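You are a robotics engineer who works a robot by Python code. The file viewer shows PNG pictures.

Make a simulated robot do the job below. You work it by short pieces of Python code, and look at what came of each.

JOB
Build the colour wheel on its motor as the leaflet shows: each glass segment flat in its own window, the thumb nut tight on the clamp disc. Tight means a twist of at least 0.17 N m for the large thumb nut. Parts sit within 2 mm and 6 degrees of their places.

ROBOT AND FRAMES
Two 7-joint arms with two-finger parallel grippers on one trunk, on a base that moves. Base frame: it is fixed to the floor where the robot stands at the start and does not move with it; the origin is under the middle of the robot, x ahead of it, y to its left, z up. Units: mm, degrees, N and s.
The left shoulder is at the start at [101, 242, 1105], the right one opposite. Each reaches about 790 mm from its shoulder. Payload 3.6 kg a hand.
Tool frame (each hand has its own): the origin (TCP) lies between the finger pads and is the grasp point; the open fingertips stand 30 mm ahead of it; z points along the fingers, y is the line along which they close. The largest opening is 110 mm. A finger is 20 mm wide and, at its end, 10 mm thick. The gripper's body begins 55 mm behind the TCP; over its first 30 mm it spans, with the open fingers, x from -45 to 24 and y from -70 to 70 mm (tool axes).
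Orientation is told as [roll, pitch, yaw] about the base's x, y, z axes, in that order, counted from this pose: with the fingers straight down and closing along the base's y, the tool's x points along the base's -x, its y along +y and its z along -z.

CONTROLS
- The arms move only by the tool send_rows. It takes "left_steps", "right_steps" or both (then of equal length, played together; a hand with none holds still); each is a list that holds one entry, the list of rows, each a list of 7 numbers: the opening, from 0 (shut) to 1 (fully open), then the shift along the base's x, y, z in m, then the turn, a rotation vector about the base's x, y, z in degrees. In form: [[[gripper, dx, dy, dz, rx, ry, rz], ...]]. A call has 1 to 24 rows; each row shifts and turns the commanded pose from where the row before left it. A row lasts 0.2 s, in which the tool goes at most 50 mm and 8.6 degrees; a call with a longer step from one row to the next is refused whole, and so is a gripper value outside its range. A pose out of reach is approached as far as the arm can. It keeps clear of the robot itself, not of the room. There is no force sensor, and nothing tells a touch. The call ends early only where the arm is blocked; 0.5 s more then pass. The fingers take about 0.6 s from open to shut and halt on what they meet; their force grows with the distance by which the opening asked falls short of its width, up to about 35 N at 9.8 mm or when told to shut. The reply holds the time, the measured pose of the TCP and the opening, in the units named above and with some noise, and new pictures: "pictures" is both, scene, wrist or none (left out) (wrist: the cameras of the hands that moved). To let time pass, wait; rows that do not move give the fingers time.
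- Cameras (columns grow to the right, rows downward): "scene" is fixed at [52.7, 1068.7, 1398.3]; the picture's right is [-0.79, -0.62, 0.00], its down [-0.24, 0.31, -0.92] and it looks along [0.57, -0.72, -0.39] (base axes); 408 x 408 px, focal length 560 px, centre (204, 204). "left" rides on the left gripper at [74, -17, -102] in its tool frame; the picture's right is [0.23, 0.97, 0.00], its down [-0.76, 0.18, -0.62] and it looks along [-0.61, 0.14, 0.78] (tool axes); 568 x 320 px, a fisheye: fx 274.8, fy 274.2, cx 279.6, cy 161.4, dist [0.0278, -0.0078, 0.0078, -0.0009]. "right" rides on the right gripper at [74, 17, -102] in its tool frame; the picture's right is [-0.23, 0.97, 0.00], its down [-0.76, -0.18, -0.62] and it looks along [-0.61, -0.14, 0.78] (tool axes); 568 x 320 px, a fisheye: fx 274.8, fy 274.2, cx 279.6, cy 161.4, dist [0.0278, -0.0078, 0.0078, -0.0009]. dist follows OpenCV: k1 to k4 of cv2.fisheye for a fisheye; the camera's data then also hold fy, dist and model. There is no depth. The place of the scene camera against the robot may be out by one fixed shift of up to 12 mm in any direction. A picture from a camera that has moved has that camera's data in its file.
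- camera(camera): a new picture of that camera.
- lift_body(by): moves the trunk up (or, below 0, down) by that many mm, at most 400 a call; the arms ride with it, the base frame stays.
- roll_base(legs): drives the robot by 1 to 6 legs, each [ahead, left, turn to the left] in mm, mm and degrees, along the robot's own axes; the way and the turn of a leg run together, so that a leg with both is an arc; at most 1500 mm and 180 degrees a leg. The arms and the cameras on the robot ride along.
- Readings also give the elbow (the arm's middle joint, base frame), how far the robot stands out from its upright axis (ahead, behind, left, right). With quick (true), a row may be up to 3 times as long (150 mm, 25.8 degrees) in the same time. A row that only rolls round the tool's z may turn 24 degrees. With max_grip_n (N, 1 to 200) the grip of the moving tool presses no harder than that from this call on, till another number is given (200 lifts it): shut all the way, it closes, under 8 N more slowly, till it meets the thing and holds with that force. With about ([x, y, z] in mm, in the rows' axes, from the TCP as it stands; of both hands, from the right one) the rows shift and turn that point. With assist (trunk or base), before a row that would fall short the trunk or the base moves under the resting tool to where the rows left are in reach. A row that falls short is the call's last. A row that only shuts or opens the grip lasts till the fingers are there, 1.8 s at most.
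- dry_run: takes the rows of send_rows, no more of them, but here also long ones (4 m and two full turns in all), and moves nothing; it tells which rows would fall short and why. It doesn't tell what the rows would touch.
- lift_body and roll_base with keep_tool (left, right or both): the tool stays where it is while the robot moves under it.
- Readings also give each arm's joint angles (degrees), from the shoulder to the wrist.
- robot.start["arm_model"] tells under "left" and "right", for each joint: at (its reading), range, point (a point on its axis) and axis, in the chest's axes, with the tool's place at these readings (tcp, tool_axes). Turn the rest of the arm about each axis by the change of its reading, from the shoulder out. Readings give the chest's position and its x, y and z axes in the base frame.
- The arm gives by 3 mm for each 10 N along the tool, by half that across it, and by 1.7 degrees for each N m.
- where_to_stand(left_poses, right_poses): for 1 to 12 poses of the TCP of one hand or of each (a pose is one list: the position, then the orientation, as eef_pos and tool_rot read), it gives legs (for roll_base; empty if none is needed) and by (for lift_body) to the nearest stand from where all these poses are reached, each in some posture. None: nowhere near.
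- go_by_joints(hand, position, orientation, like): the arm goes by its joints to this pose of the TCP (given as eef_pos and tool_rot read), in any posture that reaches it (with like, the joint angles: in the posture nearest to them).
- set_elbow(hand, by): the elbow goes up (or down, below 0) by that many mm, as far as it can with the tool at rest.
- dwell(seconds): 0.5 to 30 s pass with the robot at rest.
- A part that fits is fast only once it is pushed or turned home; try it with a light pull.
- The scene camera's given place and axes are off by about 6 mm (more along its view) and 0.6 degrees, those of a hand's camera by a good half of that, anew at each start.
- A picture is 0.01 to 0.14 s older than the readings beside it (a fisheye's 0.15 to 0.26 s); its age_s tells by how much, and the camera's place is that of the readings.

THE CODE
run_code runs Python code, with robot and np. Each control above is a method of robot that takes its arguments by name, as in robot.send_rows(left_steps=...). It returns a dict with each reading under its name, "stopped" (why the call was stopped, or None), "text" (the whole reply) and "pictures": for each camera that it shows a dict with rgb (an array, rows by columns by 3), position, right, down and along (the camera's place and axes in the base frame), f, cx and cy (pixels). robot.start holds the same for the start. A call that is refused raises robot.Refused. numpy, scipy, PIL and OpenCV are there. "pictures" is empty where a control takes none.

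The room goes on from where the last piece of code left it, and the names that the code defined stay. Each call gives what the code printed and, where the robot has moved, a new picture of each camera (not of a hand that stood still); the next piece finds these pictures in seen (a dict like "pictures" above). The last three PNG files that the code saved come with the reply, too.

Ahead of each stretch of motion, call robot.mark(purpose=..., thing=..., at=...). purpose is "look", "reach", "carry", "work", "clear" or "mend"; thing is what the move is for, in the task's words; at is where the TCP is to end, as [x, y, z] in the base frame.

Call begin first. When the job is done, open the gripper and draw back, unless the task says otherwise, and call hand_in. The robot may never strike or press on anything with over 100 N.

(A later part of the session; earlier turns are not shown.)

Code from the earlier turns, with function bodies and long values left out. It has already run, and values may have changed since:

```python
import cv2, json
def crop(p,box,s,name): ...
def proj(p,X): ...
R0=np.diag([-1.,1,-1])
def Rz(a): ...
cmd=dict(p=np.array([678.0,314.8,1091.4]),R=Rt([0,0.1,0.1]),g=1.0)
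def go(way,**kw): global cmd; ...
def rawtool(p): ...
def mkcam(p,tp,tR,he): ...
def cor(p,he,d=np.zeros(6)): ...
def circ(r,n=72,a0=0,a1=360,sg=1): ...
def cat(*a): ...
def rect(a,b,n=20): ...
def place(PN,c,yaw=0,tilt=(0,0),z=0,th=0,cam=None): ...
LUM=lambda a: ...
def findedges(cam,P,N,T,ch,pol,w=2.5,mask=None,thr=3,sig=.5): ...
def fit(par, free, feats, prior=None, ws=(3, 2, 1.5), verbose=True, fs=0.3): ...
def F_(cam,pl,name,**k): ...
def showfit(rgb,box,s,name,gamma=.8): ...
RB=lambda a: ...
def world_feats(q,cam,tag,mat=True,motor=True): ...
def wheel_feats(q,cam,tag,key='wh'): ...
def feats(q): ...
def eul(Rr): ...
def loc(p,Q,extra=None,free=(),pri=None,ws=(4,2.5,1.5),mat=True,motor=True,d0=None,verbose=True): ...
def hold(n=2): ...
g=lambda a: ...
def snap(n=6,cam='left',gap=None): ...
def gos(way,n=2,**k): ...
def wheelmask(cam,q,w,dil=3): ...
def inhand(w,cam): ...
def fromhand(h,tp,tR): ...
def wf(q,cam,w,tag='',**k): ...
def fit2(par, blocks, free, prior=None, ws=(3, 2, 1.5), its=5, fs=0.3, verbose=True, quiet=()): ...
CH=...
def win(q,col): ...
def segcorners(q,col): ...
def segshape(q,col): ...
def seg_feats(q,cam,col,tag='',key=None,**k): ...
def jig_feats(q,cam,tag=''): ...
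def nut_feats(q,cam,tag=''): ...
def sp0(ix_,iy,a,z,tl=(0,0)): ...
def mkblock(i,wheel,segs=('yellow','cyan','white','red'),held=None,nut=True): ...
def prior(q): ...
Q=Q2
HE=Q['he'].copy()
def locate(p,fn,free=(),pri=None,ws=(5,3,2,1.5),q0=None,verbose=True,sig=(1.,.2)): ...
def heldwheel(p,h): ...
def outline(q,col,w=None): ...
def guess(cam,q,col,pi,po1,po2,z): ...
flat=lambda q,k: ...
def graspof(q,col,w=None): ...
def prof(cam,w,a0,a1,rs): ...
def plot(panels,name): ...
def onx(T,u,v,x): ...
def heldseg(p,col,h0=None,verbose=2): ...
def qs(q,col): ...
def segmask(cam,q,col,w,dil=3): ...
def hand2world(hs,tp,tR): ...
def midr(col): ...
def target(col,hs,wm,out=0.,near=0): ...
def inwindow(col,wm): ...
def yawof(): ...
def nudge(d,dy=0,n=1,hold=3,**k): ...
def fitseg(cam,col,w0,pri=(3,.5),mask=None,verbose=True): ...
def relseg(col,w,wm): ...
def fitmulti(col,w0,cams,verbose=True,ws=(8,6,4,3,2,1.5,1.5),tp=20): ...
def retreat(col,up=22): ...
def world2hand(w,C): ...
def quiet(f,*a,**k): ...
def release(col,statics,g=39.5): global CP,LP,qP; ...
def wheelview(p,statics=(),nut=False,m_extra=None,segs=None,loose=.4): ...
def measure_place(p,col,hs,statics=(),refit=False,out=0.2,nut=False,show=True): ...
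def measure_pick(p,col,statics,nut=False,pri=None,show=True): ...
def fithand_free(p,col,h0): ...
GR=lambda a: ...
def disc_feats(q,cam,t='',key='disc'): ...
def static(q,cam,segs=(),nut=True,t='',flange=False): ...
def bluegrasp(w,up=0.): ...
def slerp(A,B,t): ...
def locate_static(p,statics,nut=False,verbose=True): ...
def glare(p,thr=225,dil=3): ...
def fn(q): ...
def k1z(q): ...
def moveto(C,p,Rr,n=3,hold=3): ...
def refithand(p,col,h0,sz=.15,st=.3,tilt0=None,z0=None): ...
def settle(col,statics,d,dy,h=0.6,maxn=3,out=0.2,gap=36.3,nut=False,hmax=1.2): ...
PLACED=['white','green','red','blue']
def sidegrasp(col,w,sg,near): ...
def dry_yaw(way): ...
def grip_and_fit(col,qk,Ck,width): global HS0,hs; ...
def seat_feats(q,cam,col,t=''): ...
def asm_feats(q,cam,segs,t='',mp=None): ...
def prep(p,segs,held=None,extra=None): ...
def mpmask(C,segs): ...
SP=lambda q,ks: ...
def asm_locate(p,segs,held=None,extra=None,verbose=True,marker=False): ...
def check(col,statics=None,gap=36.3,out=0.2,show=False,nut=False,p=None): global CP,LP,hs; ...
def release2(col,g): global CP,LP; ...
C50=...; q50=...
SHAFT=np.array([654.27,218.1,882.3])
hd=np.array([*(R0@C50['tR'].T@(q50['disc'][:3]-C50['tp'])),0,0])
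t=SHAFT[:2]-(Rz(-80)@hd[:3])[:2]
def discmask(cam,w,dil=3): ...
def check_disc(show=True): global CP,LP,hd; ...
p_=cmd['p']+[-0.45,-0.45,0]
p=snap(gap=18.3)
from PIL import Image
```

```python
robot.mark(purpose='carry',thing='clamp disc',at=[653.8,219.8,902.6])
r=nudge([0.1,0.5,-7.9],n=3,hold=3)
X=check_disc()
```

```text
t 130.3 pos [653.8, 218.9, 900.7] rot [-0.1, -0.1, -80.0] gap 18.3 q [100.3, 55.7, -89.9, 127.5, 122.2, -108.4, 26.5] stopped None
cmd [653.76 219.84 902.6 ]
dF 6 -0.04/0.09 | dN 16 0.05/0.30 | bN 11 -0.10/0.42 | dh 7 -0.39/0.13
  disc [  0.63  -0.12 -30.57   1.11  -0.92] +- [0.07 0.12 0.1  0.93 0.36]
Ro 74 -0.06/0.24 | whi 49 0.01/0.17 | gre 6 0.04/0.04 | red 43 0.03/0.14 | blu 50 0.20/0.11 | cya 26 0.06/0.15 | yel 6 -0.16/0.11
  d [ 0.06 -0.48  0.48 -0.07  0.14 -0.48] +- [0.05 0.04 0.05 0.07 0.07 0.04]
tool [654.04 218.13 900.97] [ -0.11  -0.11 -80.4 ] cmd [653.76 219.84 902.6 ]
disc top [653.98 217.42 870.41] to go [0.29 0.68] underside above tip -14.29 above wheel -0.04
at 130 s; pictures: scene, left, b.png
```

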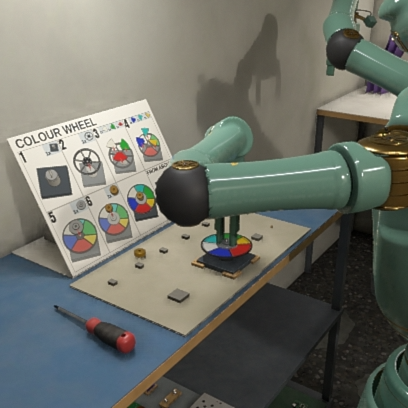

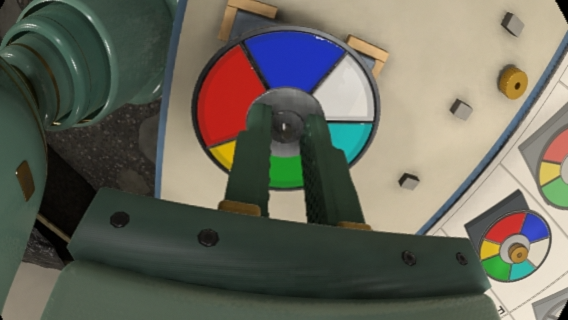

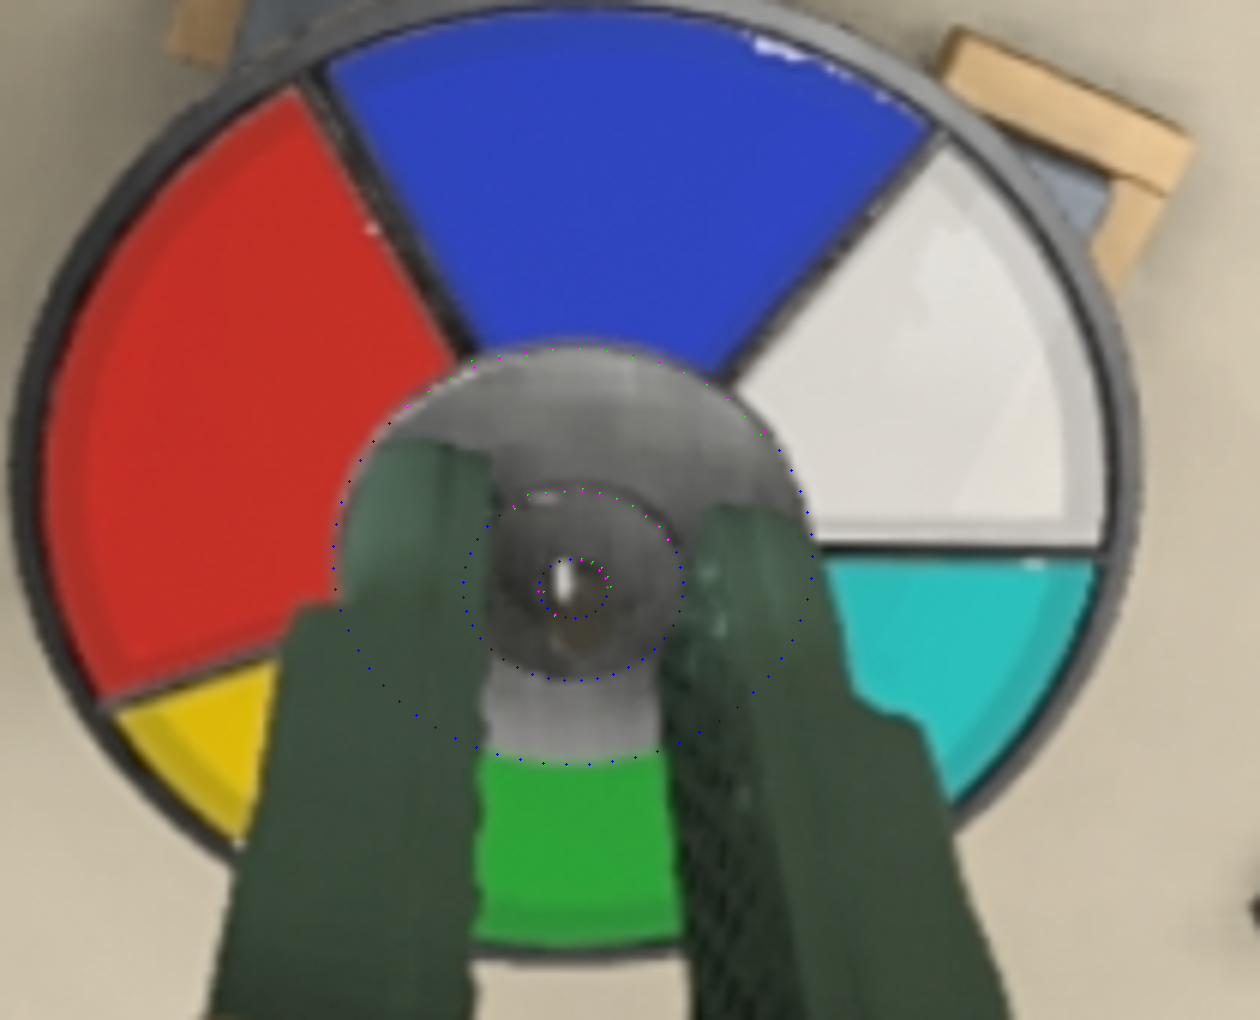

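```python
crop(LP,(480,50,550,120),10,'a.png')
S=snap(cam='scene')
crop(S,(100,225,200,310),9,'c.png')
```

```text
at 130 s; pictures: a.png, c.png
```

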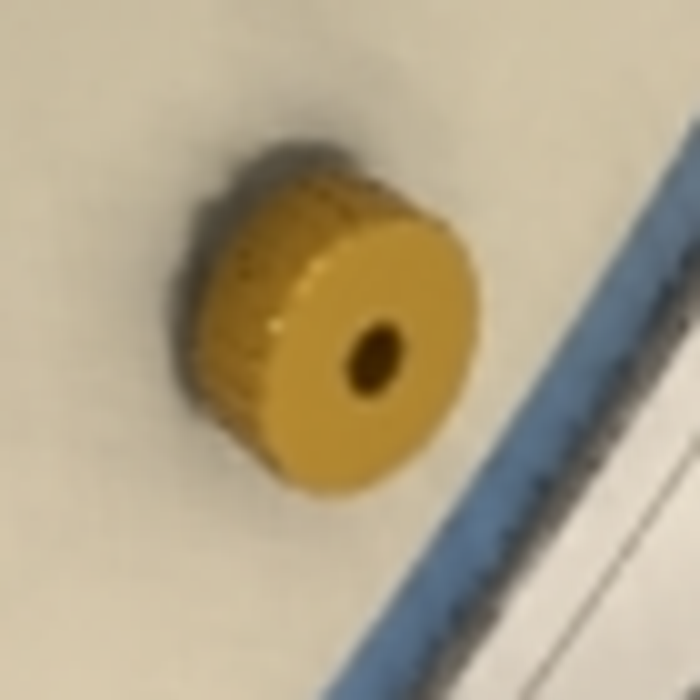

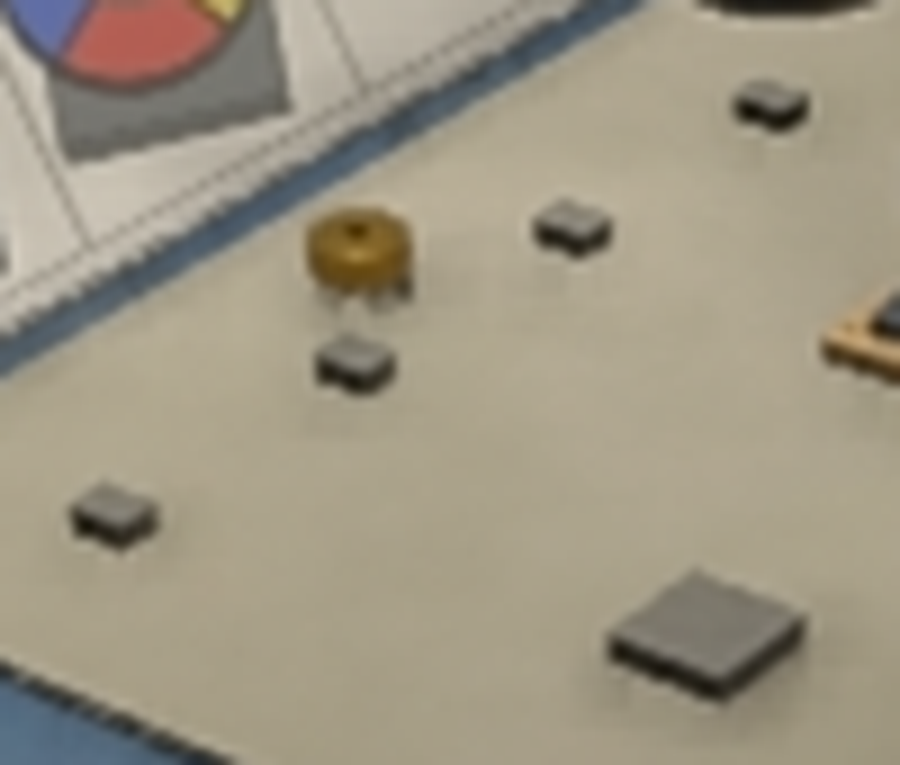

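```python
def nut2(q,cam,tag=''):
    top=place(circ(q['rn'],48),q['nut'],cam=cam)
    bot=place(circ(q['rn'],48),q['nut']-[0,0,float(q['tn'])],cam=cam)
    return [F_(cam,top,tag+'ntF',ch=CH['yellow'],pol=-1,use=~top[3]),F_(cam,top,tag+'ntN',pol=-1,use=top[3],w=2),
            F_(cam,bot,tag+'nb',ch=CH['yellow'],pol=-1,use=bot[3]),F_(cam,place(circ(q['rnh'],16),q['nut']),tag+'nh',pol=1,thr=6)]
q=dict(Q,tn=12.)
q=fit2(q,[(lambda q:nut2(q,CP),None)],['nut','tn','rn'],lambda q:[[(q['nut'][2]-q['tn']-825.86)/.1]],ws=(4,3,2,1.5))
showfit(LP['rgb'],(480,50,550,120),10,'a.png')
dry_yaw([([654,220,950],-80),([813,311.5,905],0),([813,311.5,858],0),([813,311.5,905],0),([654,218,925],45),([654,218,905],-275)])
```

```text
ntF 25 0.01/0.08 | ntN 21 -0.30/0.55 | nb 23 0.01/0.12 | nh 16 -0.16/0.30
  nut [818.41 311.66 834.85] +- [0.17 0.06 0.17]
  tn 8.99 +- [0.14]
  rn 12.37 +- [0.06]
9 every row is in reach
at 130 s; pictures: scene, a.png
```

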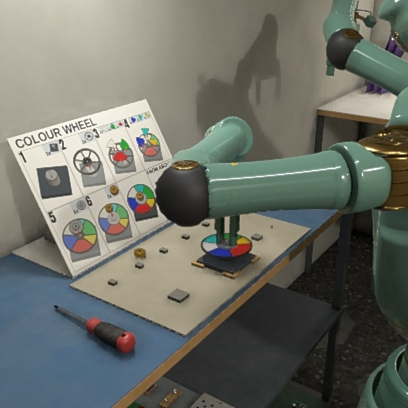

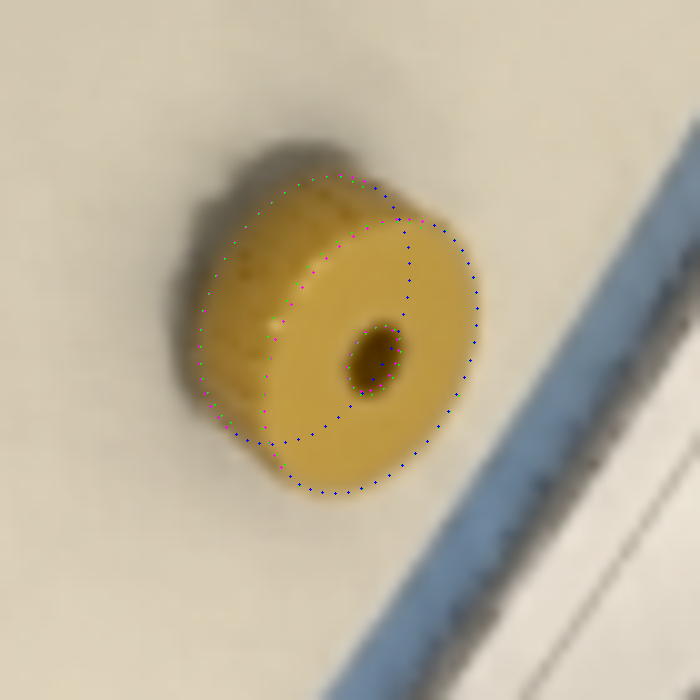

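```python
q=dict(Q,tn=9.)
q=fit2(q,[(lambda q:nut2(q,CP),None)],['nut','tn','rn'],lambda q:[[(q['nut'][2]-838.96)/.1]],ws=(4,3,2,1.5))
robot.mark(purpose='clear',thing='clamp disc',at=[653.8,219.8,935])
r=go([(cmd['p'],cmd['R'],29,3),([653.8,219.8,935],-80,29)])
robot.mark(purpose='reach',thing='large thumb nut',at=[813,312,860])
r=gos([([800,304,925],-5,40),([813,312,890],0,40)],n=3,wmax=8.4)
LP=snap(gap=40)
crop(LP,(0,0,568,320),2,'a.png')
```

```text
ntF 25 0.01/0.08 | ntN 21 -0.32/0.55 | nb 23 0.01/0.11 | nh 16 -0.08/0.28
  nut [813.51 311.07 838.96] +- [0.14 0.05 0.1 ]
  tn 8.79 +- [0.14]
  rn 12.06 +- [0.05]
t 132.0 pos [654.1, 219.3, 933.3] rot [-0.1, 0.0, -80.0] gap 29.3 q [105.6, 56.0, -89.2, 127.5, 129.3, -111.5, 27.8] stopped None
cmd [653.8 219.8 935. ]
t 134.8 pos [813.0, 312.3, 887.6] rot [0.0, 0.0, 0.2] gap 40.7 q [104.3, 48.8, -96.9, 84.9, 122.7, -101.3, 67.6] stopped None
cmd [813. 312. 890.]
at 135 s; pictures: scene, left, a.png
```

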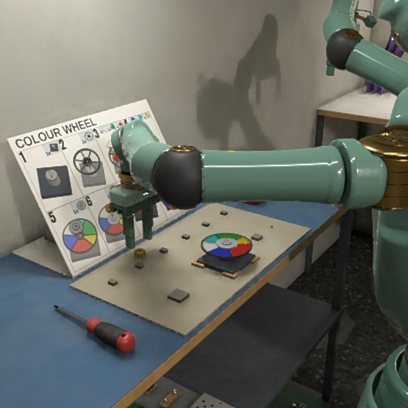

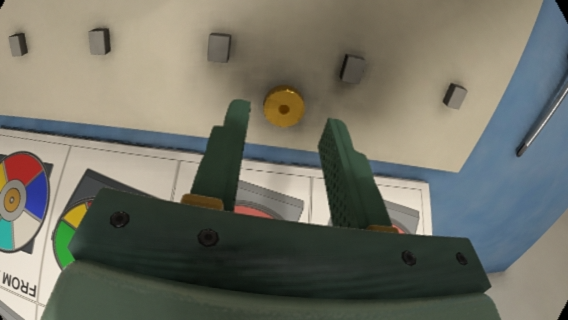

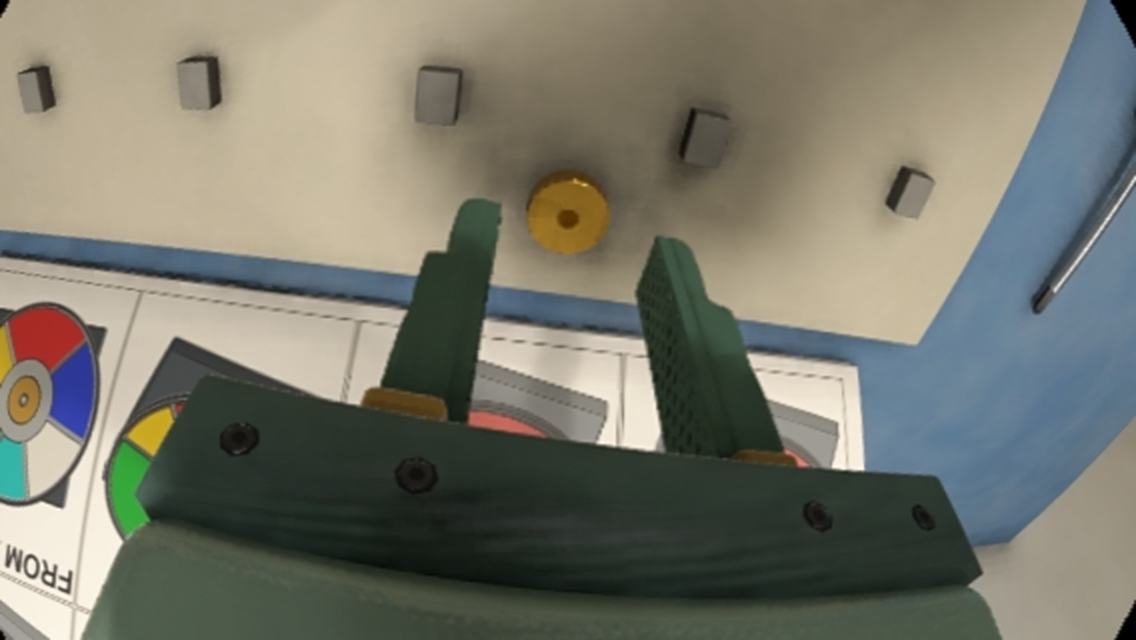

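```python
c_=mkcam(LP,np.zeros(3),R0,HE)
print(R0)
q=dict(Q,nut=np.array([0,0,-49.]),rn=12.0,tn=9.)
q=fit2(q,[(lambda q:nut2(q,c_),None)],['nut','tn'],lambda q:[[(q['tn']-9)/.3]],ws=(5,3,2,1.5))
showfit(LP['rgb'],(245,70,325,140),10,'a.png')
q2=fit2(q,[(lambda q:nut2(q,c_),None)],['nut','tn','rn'],lambda q:[[(q['nut'][2]-(838.96-887.9))/.1]],ws=(2,1.5))
print(rawtool(LP)[0])
S=snap(cam='scene')
crop(S,(110,200,270,290),7,'c.png')
```

```text
[[-1.  0.  0.]
 [ 0.  1.  0.]
 [ 0.  0. -1.]]
ntF 27 0.02/0.10 | ntN 20 -0.17/0.40 | nb 12 0.20/0.30 | nh 16 -0.31/0.24
  nut [ -1.26  -1.04 -45.43] +- [0.19 0.06 0.36]
  tn 8.55 +- [0.19]
ntF 27 -0.01/0.05 | ntN 21 -0.06/0.46 | nb 12 0.05/0.34 | nh 16 -0.43/0.24
  nut [  0.44  -0.57 -48.93] +- [0.07 0.04 0.1 ]
  tn 8.25 +- [0.24]
  rn 12.32 +- [0.03]
[812.83464881 313.63581685 887.23671527]
at 135 s; pictures: a.png, c.png
```

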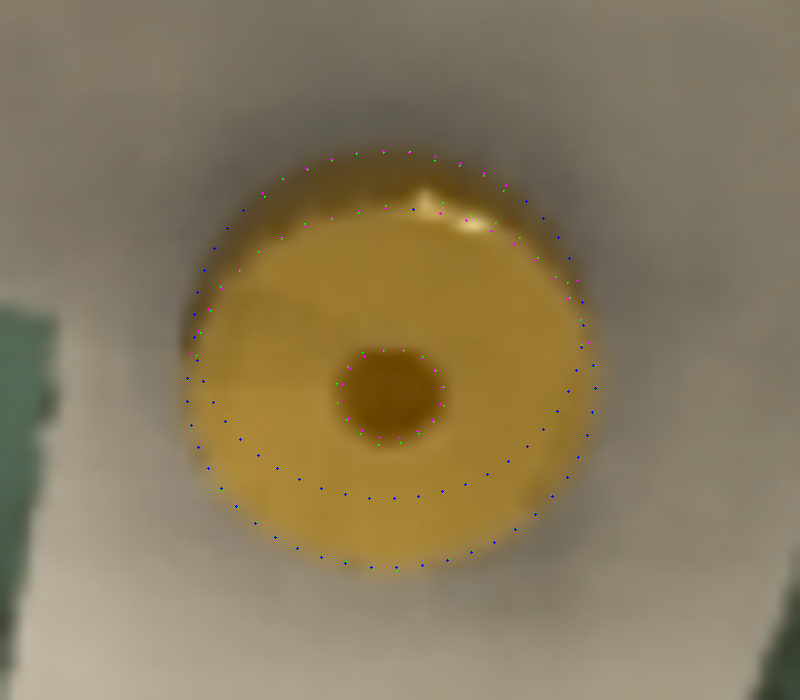

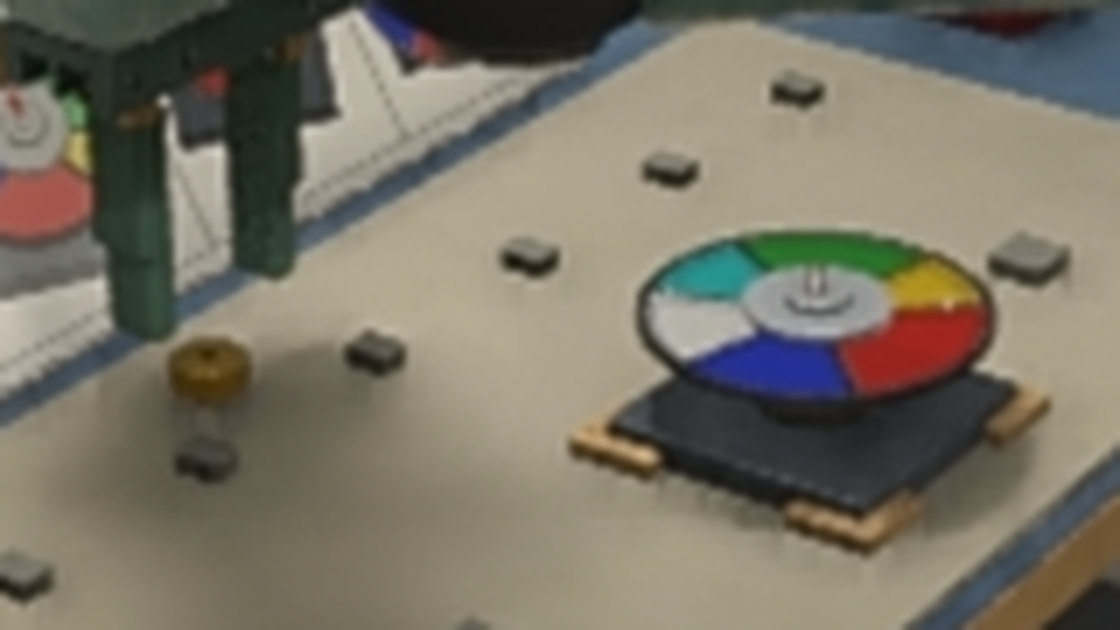

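```python
LN=LP
q=dict(Q,tn=8.8,rn=12.2,d=np.zeros(6),dr=0.)
def fa(q):
    c=cor(LN,HE,q['d']);return world_feats(q,c,'',motor=False)+nut2(q,c,'B')
def fb(q): return nut2(q,CP,'A')
q=fit2(q,[(fa,None),(fb,None)],['d','nut','tn','rn'],lambda q:[q['d'][:3]/1.,q['d'][3:]/.15],ws=(6,4,2.5,1.5,1.5))
C=cor(LN,HE,q['d']);print(C['tp'],eul(C['tR']),'nut-tool',q['nut']-C['tp'])
showfit(LN['rgb'],(0,0,568,220),2.5,'a.png')
QN=q
```

```text
mat 50 -0.00/0.05 | BntF 27 -0.08/0.09 | BntN 20 -0.18/0.42 | Bnb 13 0.12/0.31 | Bnh 16 -0.42/0.21 | AntF 25 0.12/0.08 | AntN 21 -0.00/0.57 | Anb 23 0.07/0.24 | Anh 16 -0.01/0.32
  d [-0.03 -2.11  0.43  0.24  0.11 -0.02] +- [0.31 0.09 0.3  0.09 0.09 0.07]
  nut [812.76 311.02 839.5 ] +- [0.22 0.06 0.21]
  tn 8.45 +- [0.12]
  rn 12.2 +- [0.03]
[812.80738609 311.52197027 887.66574009] [0.21216729 0.1555716  0.27905857] nut-tool [ -0.04356688  -0.49703213 -48.1660884 ]
at 135 s; pictures: a.png
```

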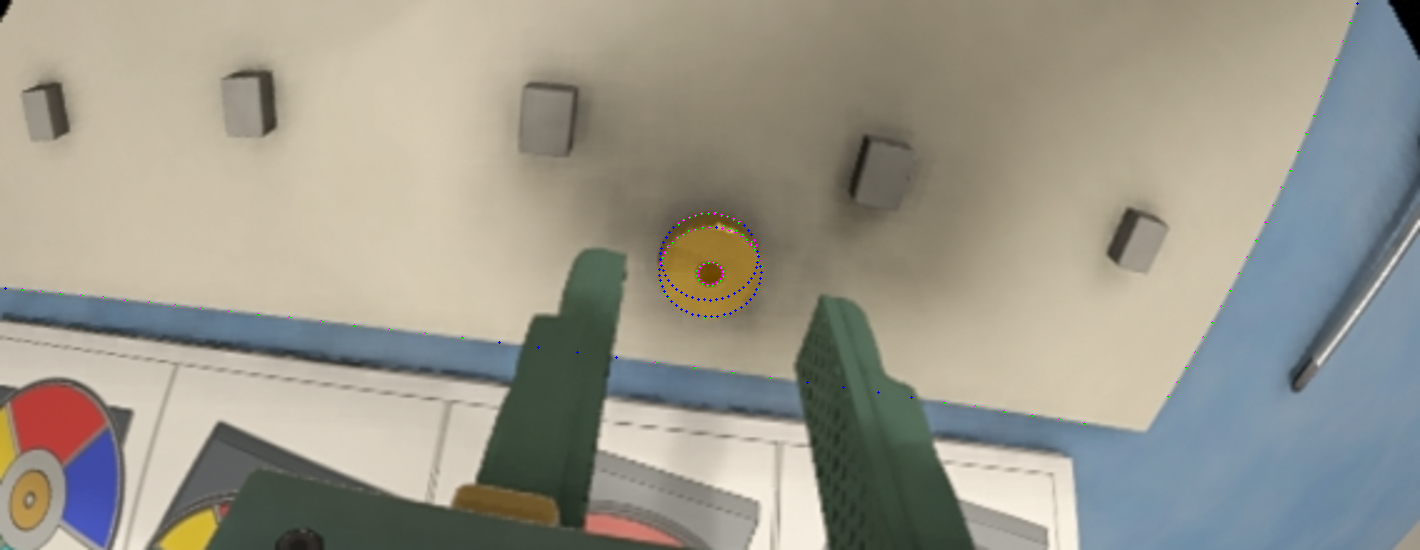

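```python
for k in ('nut','rn','tn'):Q[k]=QN[k]
r=gos([([813,311.5,862.3],0,33,2)],n=3)
LP=snap(gap=33);c_=mkcam(LP,np.zeros(3),R0,HE)
q=dict(Q,nut=np.array([0,0,-20.7]))
q=fit2(q,[(lambda q:nut2(q,c_),None)],['nut'],lambda q:[[(q['nut'][2]+20.7)/1.]],ws=(5,3,2,1.5))
showfit(LP['rgb'],(220,70,350,180),8,'a.png')
q2=fit2(q,[(lambda q:nut2(q,c_),None)],['nut','rn','tn'],lambda q:[[(q['nut'][2]+20.7)/.1]],ws=(2,1.5))
```

```text
t 135.9 pos [813.6, 311.9, 860.0] rot [0.0, 0.2, 0.2] gap 33.0 q [100.8, 48.1, -96.8, 83.9, 119.4, -98.0, 65.9] stopped None
cmd [813.  311.5 862.3]
ntF 22 -0.01/0.13 | ntN 17 -0.49/0.94 | nb 21 0.02/0.14 | nh 16 -0.46/0.15
  nut [ -1.27   0.33 -19.12] +- [0.14 0.05 0.24]
ntF 22 0.00/0.08 | ntN 17 -0.05/0.83 | nb 21 -0.00/0.14 | nh 16 -0.48/0.46
  nut [ -0.49   0.62 -20.69] +- [0.07 0.04 0.1 ]
  rn 12.51 +- [0.03]
  tn 7.84 +- [0.17]
at 136 s; pictures: scene, left, a.png
```

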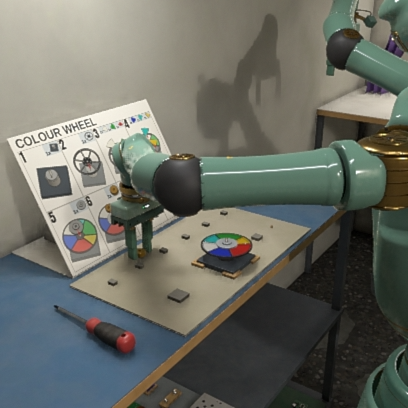

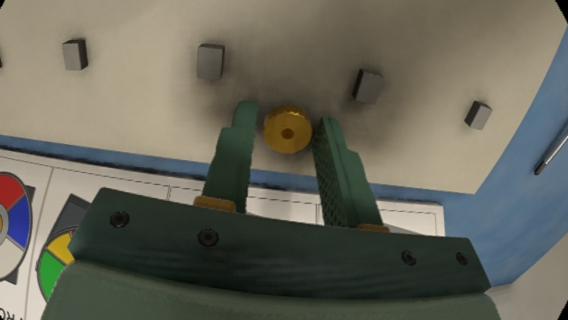

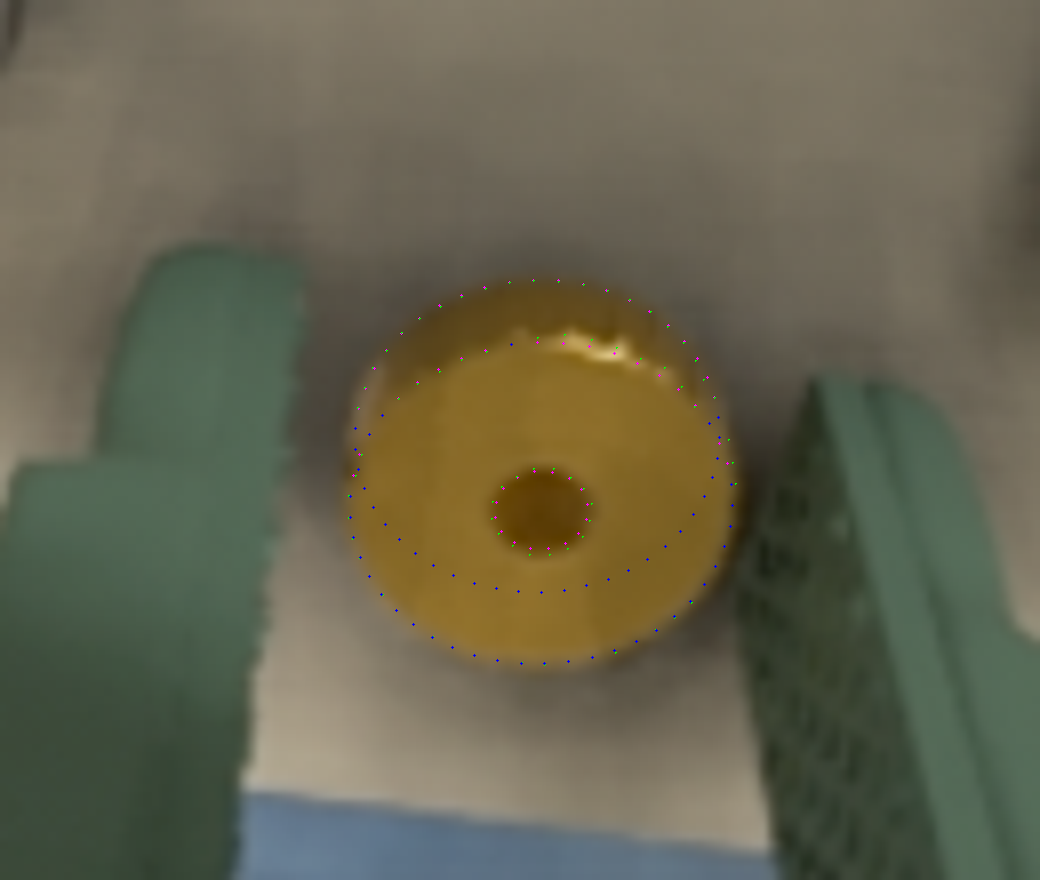

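```python
r=go([([812.4,311.7,862.3],0,None,1),([812.4,311.7,862.3],0,0,1),([812.4,311.7,862.3],0,0,2)],max_grip_n=20)
LP=snap(gap=24);c_=mkcam(LP,np.zeros(3),R0,HE)
q=dict(Q,nut=np.array([0,0,-20.]))
q=fit2(q,[(lambda q:nut2(q,c_),None)],['nut'],lambda q:[[(q['nut'][2]+20.3)/1.]],ws=(5,3,2,1.5))
showfit(LP['rgb'],(220,70,350,180),8,'a.png')
print(r['text'])
```

```text
t 137.2 pos [811.9, 311.5, 860.3] rot [0.3, 0.0, 0.0] gap 24.1 q [100.9, 48.4, -96.9, 84.6, 118.9, -97.9, 66.5] stopped None
cmd [812.4 311.7 862.3]
ntF 12 0.02/0.12 | ntN 9 -0.60/0.32 | nb 14 0.05/0.12 | nh 16 -0.37/0.32
  nut [ -0.43  -0.29 -19.54] +- [0.18 0.08 0.3 ]
t: 137.2
left_eef_pos: [811.9, 311.5, 860.3]
left_tool_rot: [0.3, 0.0, 0.0]
left_finger_gap: 24.1
left_joint angles: [100.9, 48.4, -96.9, 84.6, 118.9, -97.9, 66.5]
left_elbow: [561.6, 454.3, 1095.6]
right_eef_pos: [746.4, -445.3, 1144.2]
right_tool_rot: [0.0, 0.1, 0.0]
right_finger_gap: 110.2
right_joint angles: [121.9, -10.8, 73.5, 74.5, 14.3, 150.1, 48.7]
right_elbow: [625.6, -214.8, 1212.1]
left joints allow a turn about the tool's z of: [250.0, -110.0]
trunk travel left (down, up): [-223.0, 540.0]
robot x, y, heading: [235.8, -0.5, 0.1]
stands out: [633.0, 281.0, 524.0, 515.0]
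chest position: [317.2, 0.4, 1110.8]
chest axes: [[0.9742, 0.0, -0.2256], [0.0, 1.0, 0.0], [0.2256, 0.0, 0.9742]]
at 137 s; pictures: scene, left, a.png
```

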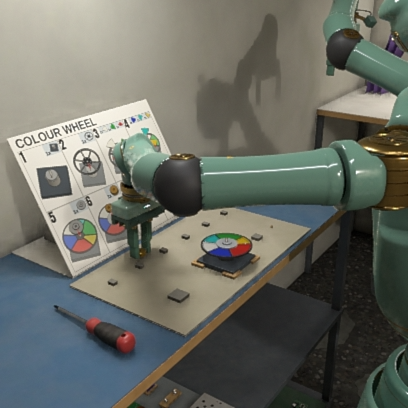

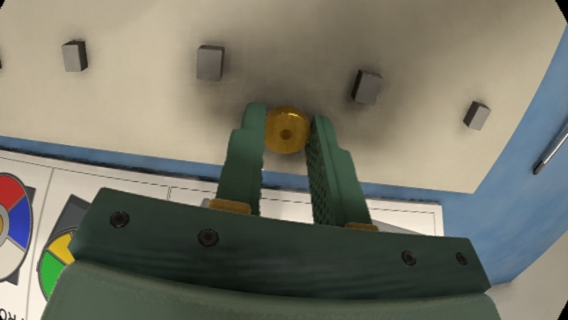

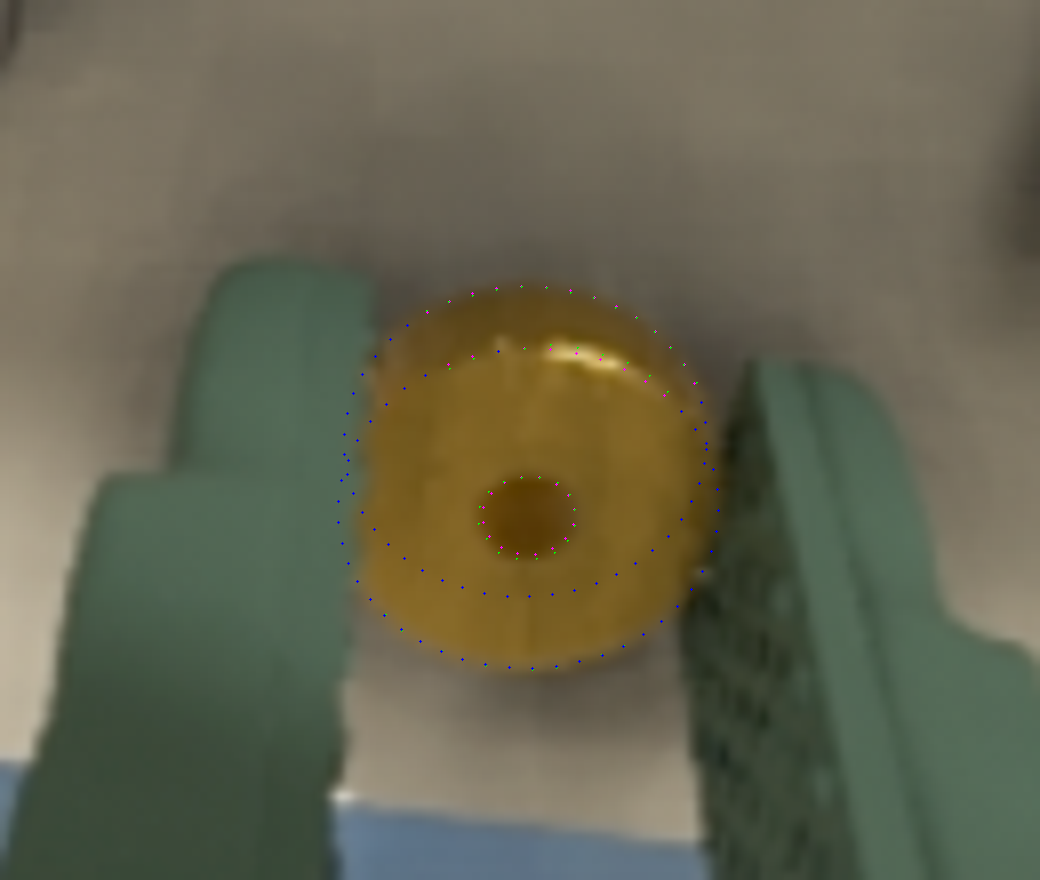

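```python
Q['rn']=np.array(12.5);Q['tn']=np.array(8.0)
robot.mark(purpose='carry',thing='large thumb nut',at=[654.2,219,913])
r=gos([([812.4,311.7,885],0,None),([785,296,925],8,None),([668,227,932],42,None),([654.2,219,919],45,None)],n=3)
print(r['text'].split('left joints allow')[1].split('\n')[0])
hn=np.array([0.1,-0.1,-20.7])
def nutmask(cam,w,grow=2):
    import cv2
    P=np.concatenate([place(circ(12.5+grow,40),w)[0],place(circ(12.5+grow,40),w-[0,0,8])[0]])
    uv=proj(cam,P);m=np.zeros(cam['rgb'].shape[:2],np.uint8)
    cv2.fillConvexPoly(m,cv2.convexHull(uv.round().astype(np.int32)),1);return m>0
LP=snap(gap=24);crop(LP,(0,0,568,320),2,'a.png')
```

```text
t 139.7 pos [652.7, 218.3, 916.4] rot [0.3, 0.0, 45.0] gap 24.1 q [118.8, 54.5, -107.9, 127.8, 123.5, -96.7, 146.0] stopped None
cmd [654.2 219.  919. ]
 a turn about the tool's z of: [360.0, -40.0]
at 140 s; pictures: scene, left, a.png
```

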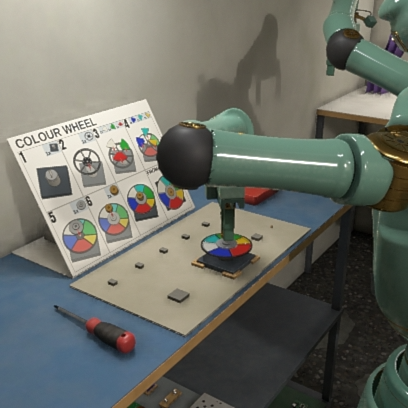

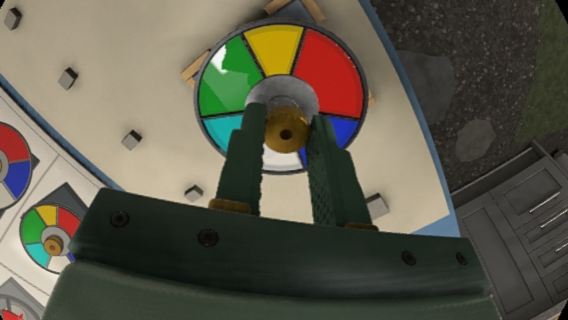

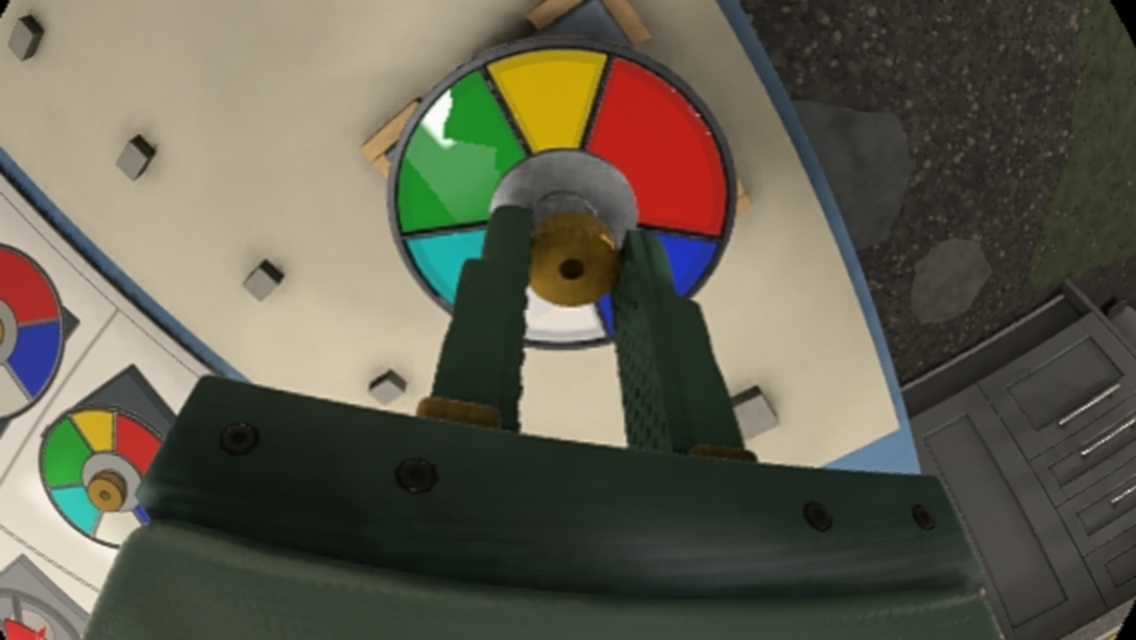

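```python
DW=np.array([654.27,218.1,870.45,0,0])
def check_nut(show=True,gap=24,dz=.3,verbose=True):
    global hn,LP,CP
    LP=snap(gap=gap);c_=mkcam(LP,np.zeros(3),R0,HE);q=dict(Q,nut=hn.copy())
    z0=hn[2]
    q=fit2(q,[(lambda q:[f for f in nut2(q,c_) if f['name']!='ntN'],None)],['nut'],lambda q:[[(q['nut'][2]-z0)/dz]],ws=(4,2.5,1.5,1.5),verbose=verbose);hn=q['nut']
    if show:showfit(LP['rgb'],(230,70,340,170),8,'b.png')
    ex=nutmask(c_,hn)|discmask(cor(LP,HE),DW,dil=4)
    _,CP=asm_locate(LP,PLACED,extra=ex,verbose=verbose)
    if show:showfit(LP['rgb'],(180,10,400,200),5,'c.png')
    X=CP['tp']+CP['tR']@R0@hn;print('nut top',X.round(2),'to go',(SHAFT-X)[:2].round(2),'underside above tip %.2f above boss %.2f'%(X[2]-8-SHAFT[2],X[2]-8-873.65))
    return X
X=check_nut(dz=.1)
q=fit2(dict(Q,disc=DW.copy()),[(lambda q:disc_feats(q,dict(CP,mask=LP['mask']|nutmask(mkcam(LP,np.zeros(3),R0,HE),hn,.5))),None)],['disc'],lambda q:[q['disc'][3:]/.1,[(q['disc'][2]-870.45)/1]],ws=(3,2,1.5))
showfit(LP['rgb'],(230,60,340,170),8,'a.png')
```

```text
ntF 11 0.52/0.25 | nb 13 0.07/0.11 | nh 16 -0.43/0.47
  nut [  0.17  -0.13 -20.73] +- [0.07 0.07 0.1 ]
Ro 76 -0.06/0.22 | whi 19 0.01/0.14 | gre 43 0.04/0.11 | red 50 -0.02/0.07 | blu 12 -0.23/0.08 | cya 18 -0.06/0.05 | yel 48 -0.05/0.13
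  d [-0.11 -0.41  0.92  0.16 -0.07 -0.32] +- [0.06 0.06 0.06 0.07 0.07 0.03]
tool [652.64 219.78 916.44] [ 0.16 -0.16 44.72] cmd [654.2 219.  919. ]
nut top [652.85 219.89 895.71] to go [ 1.42 -1.79] underside above tip 5.41 above boss 14.06
dF 3 0.30/0.07 | dN 24 0.03/0.49 | bN 13 -0.15/0.13
  disc [653.82 218.5  869.95  -0.01   0.  ] +- [0.11 0.18 0.5  0.1  0.1 ]
at 140 s; pictures: b.png, c.png, a.png
```

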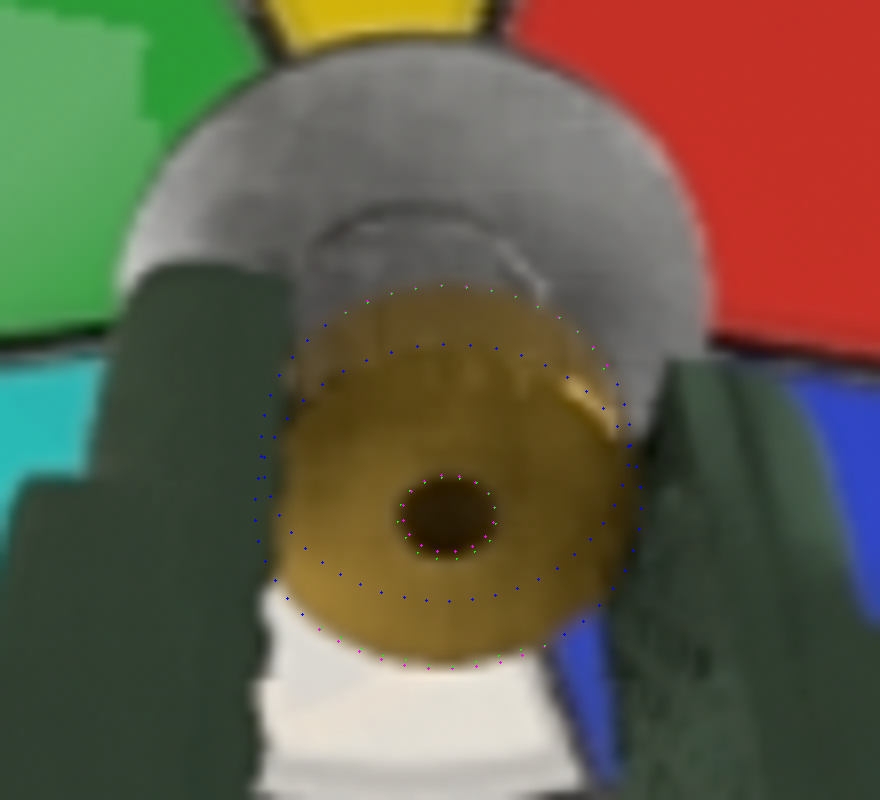

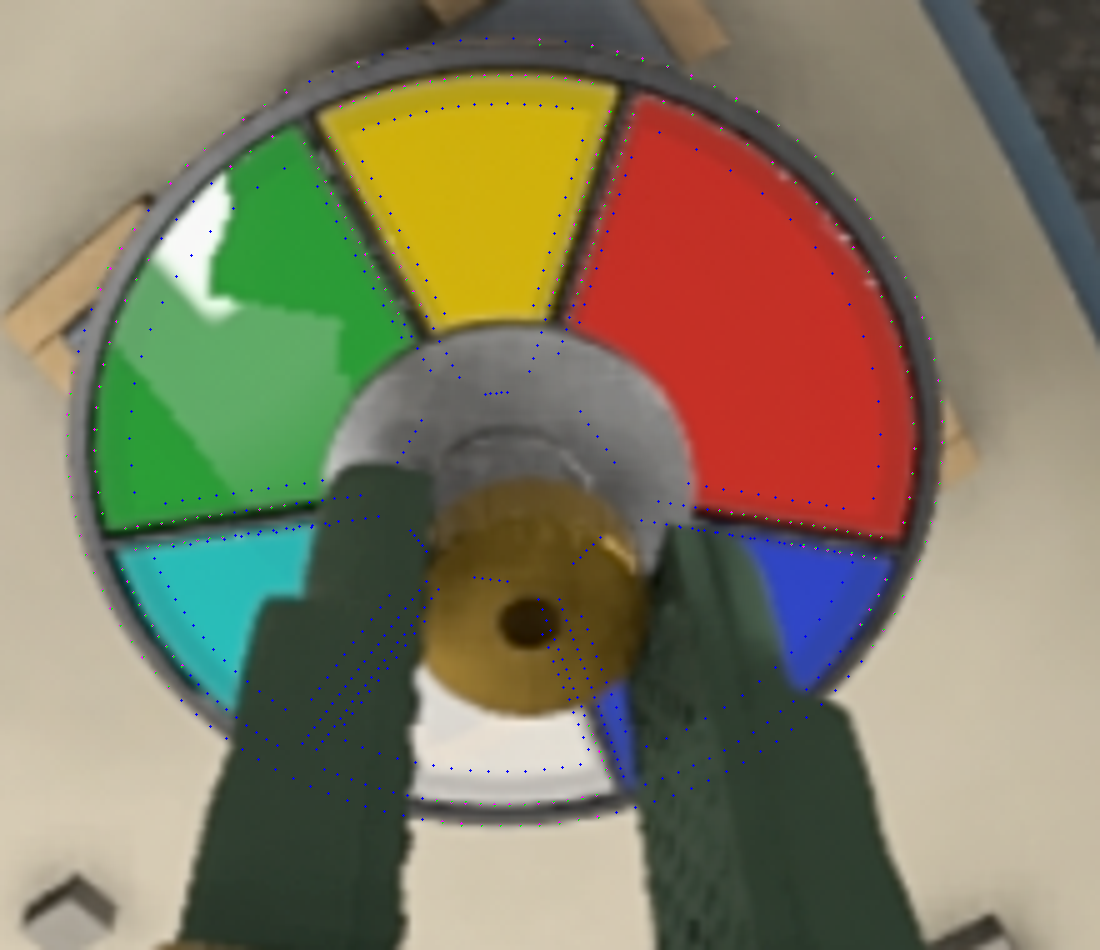

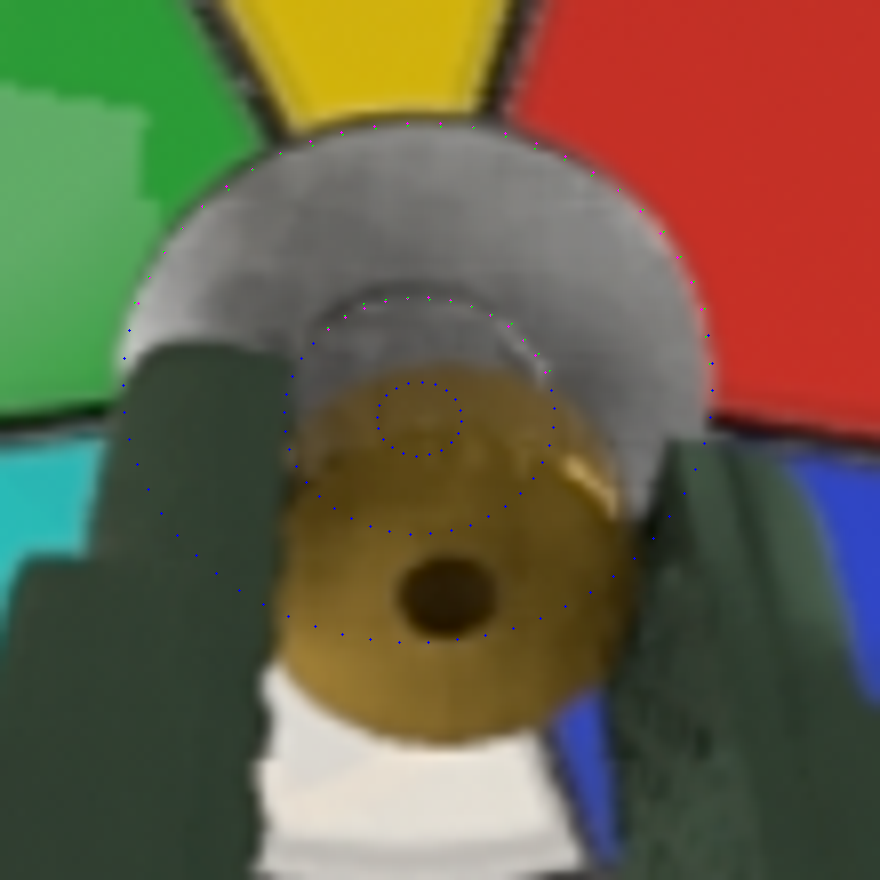

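```python
r=nudge([1.3,-1.6,-4.2],n=2,hold=3)
X=check_nut(dz=.1)
```

```text
t 140.8 pos [653.5, 217.2, 912.2] rot [0.1, 0.0, 44.9] gap 24.1 q [118.0, 53.9, -108.1, 127.3, 122.8, -96.2, 145.8] stopped None
cmd [655.5 217.4 914.8]
ntF 11 0.52/0.26 | nb 13 0.13/0.21 | nh 16 -0.41/0.54
  nut [  0.01  -0.2  -20.77] +- [0.07 0.07 0.1 ]
Ro 83 -0.02/0.20 | whi 17 0.08/0.22 | gre 39 -0.00/0.12 | red 46 -0.02/0.12 | blu 14 -0.27/0.08 | cya 14 -0.00/0.07 | yel 48 -0.04/0.09
  d [-1.24  0.38  0.18  0.27 -0.06 -0.16] +- [0.06 0.05 0.06 0.07 0.07 0.03]
tool [653.87 217.75 912.08] [ 0.39 -0.18 44.68] cmd [655.5 217.4 914.8]
nut top [653.97 217.76 891.31] to go [0.3  0.34] underside above tip 1.01 above boss 9.66
at 141 s; pictures: scene, left, b.png, c.png
```

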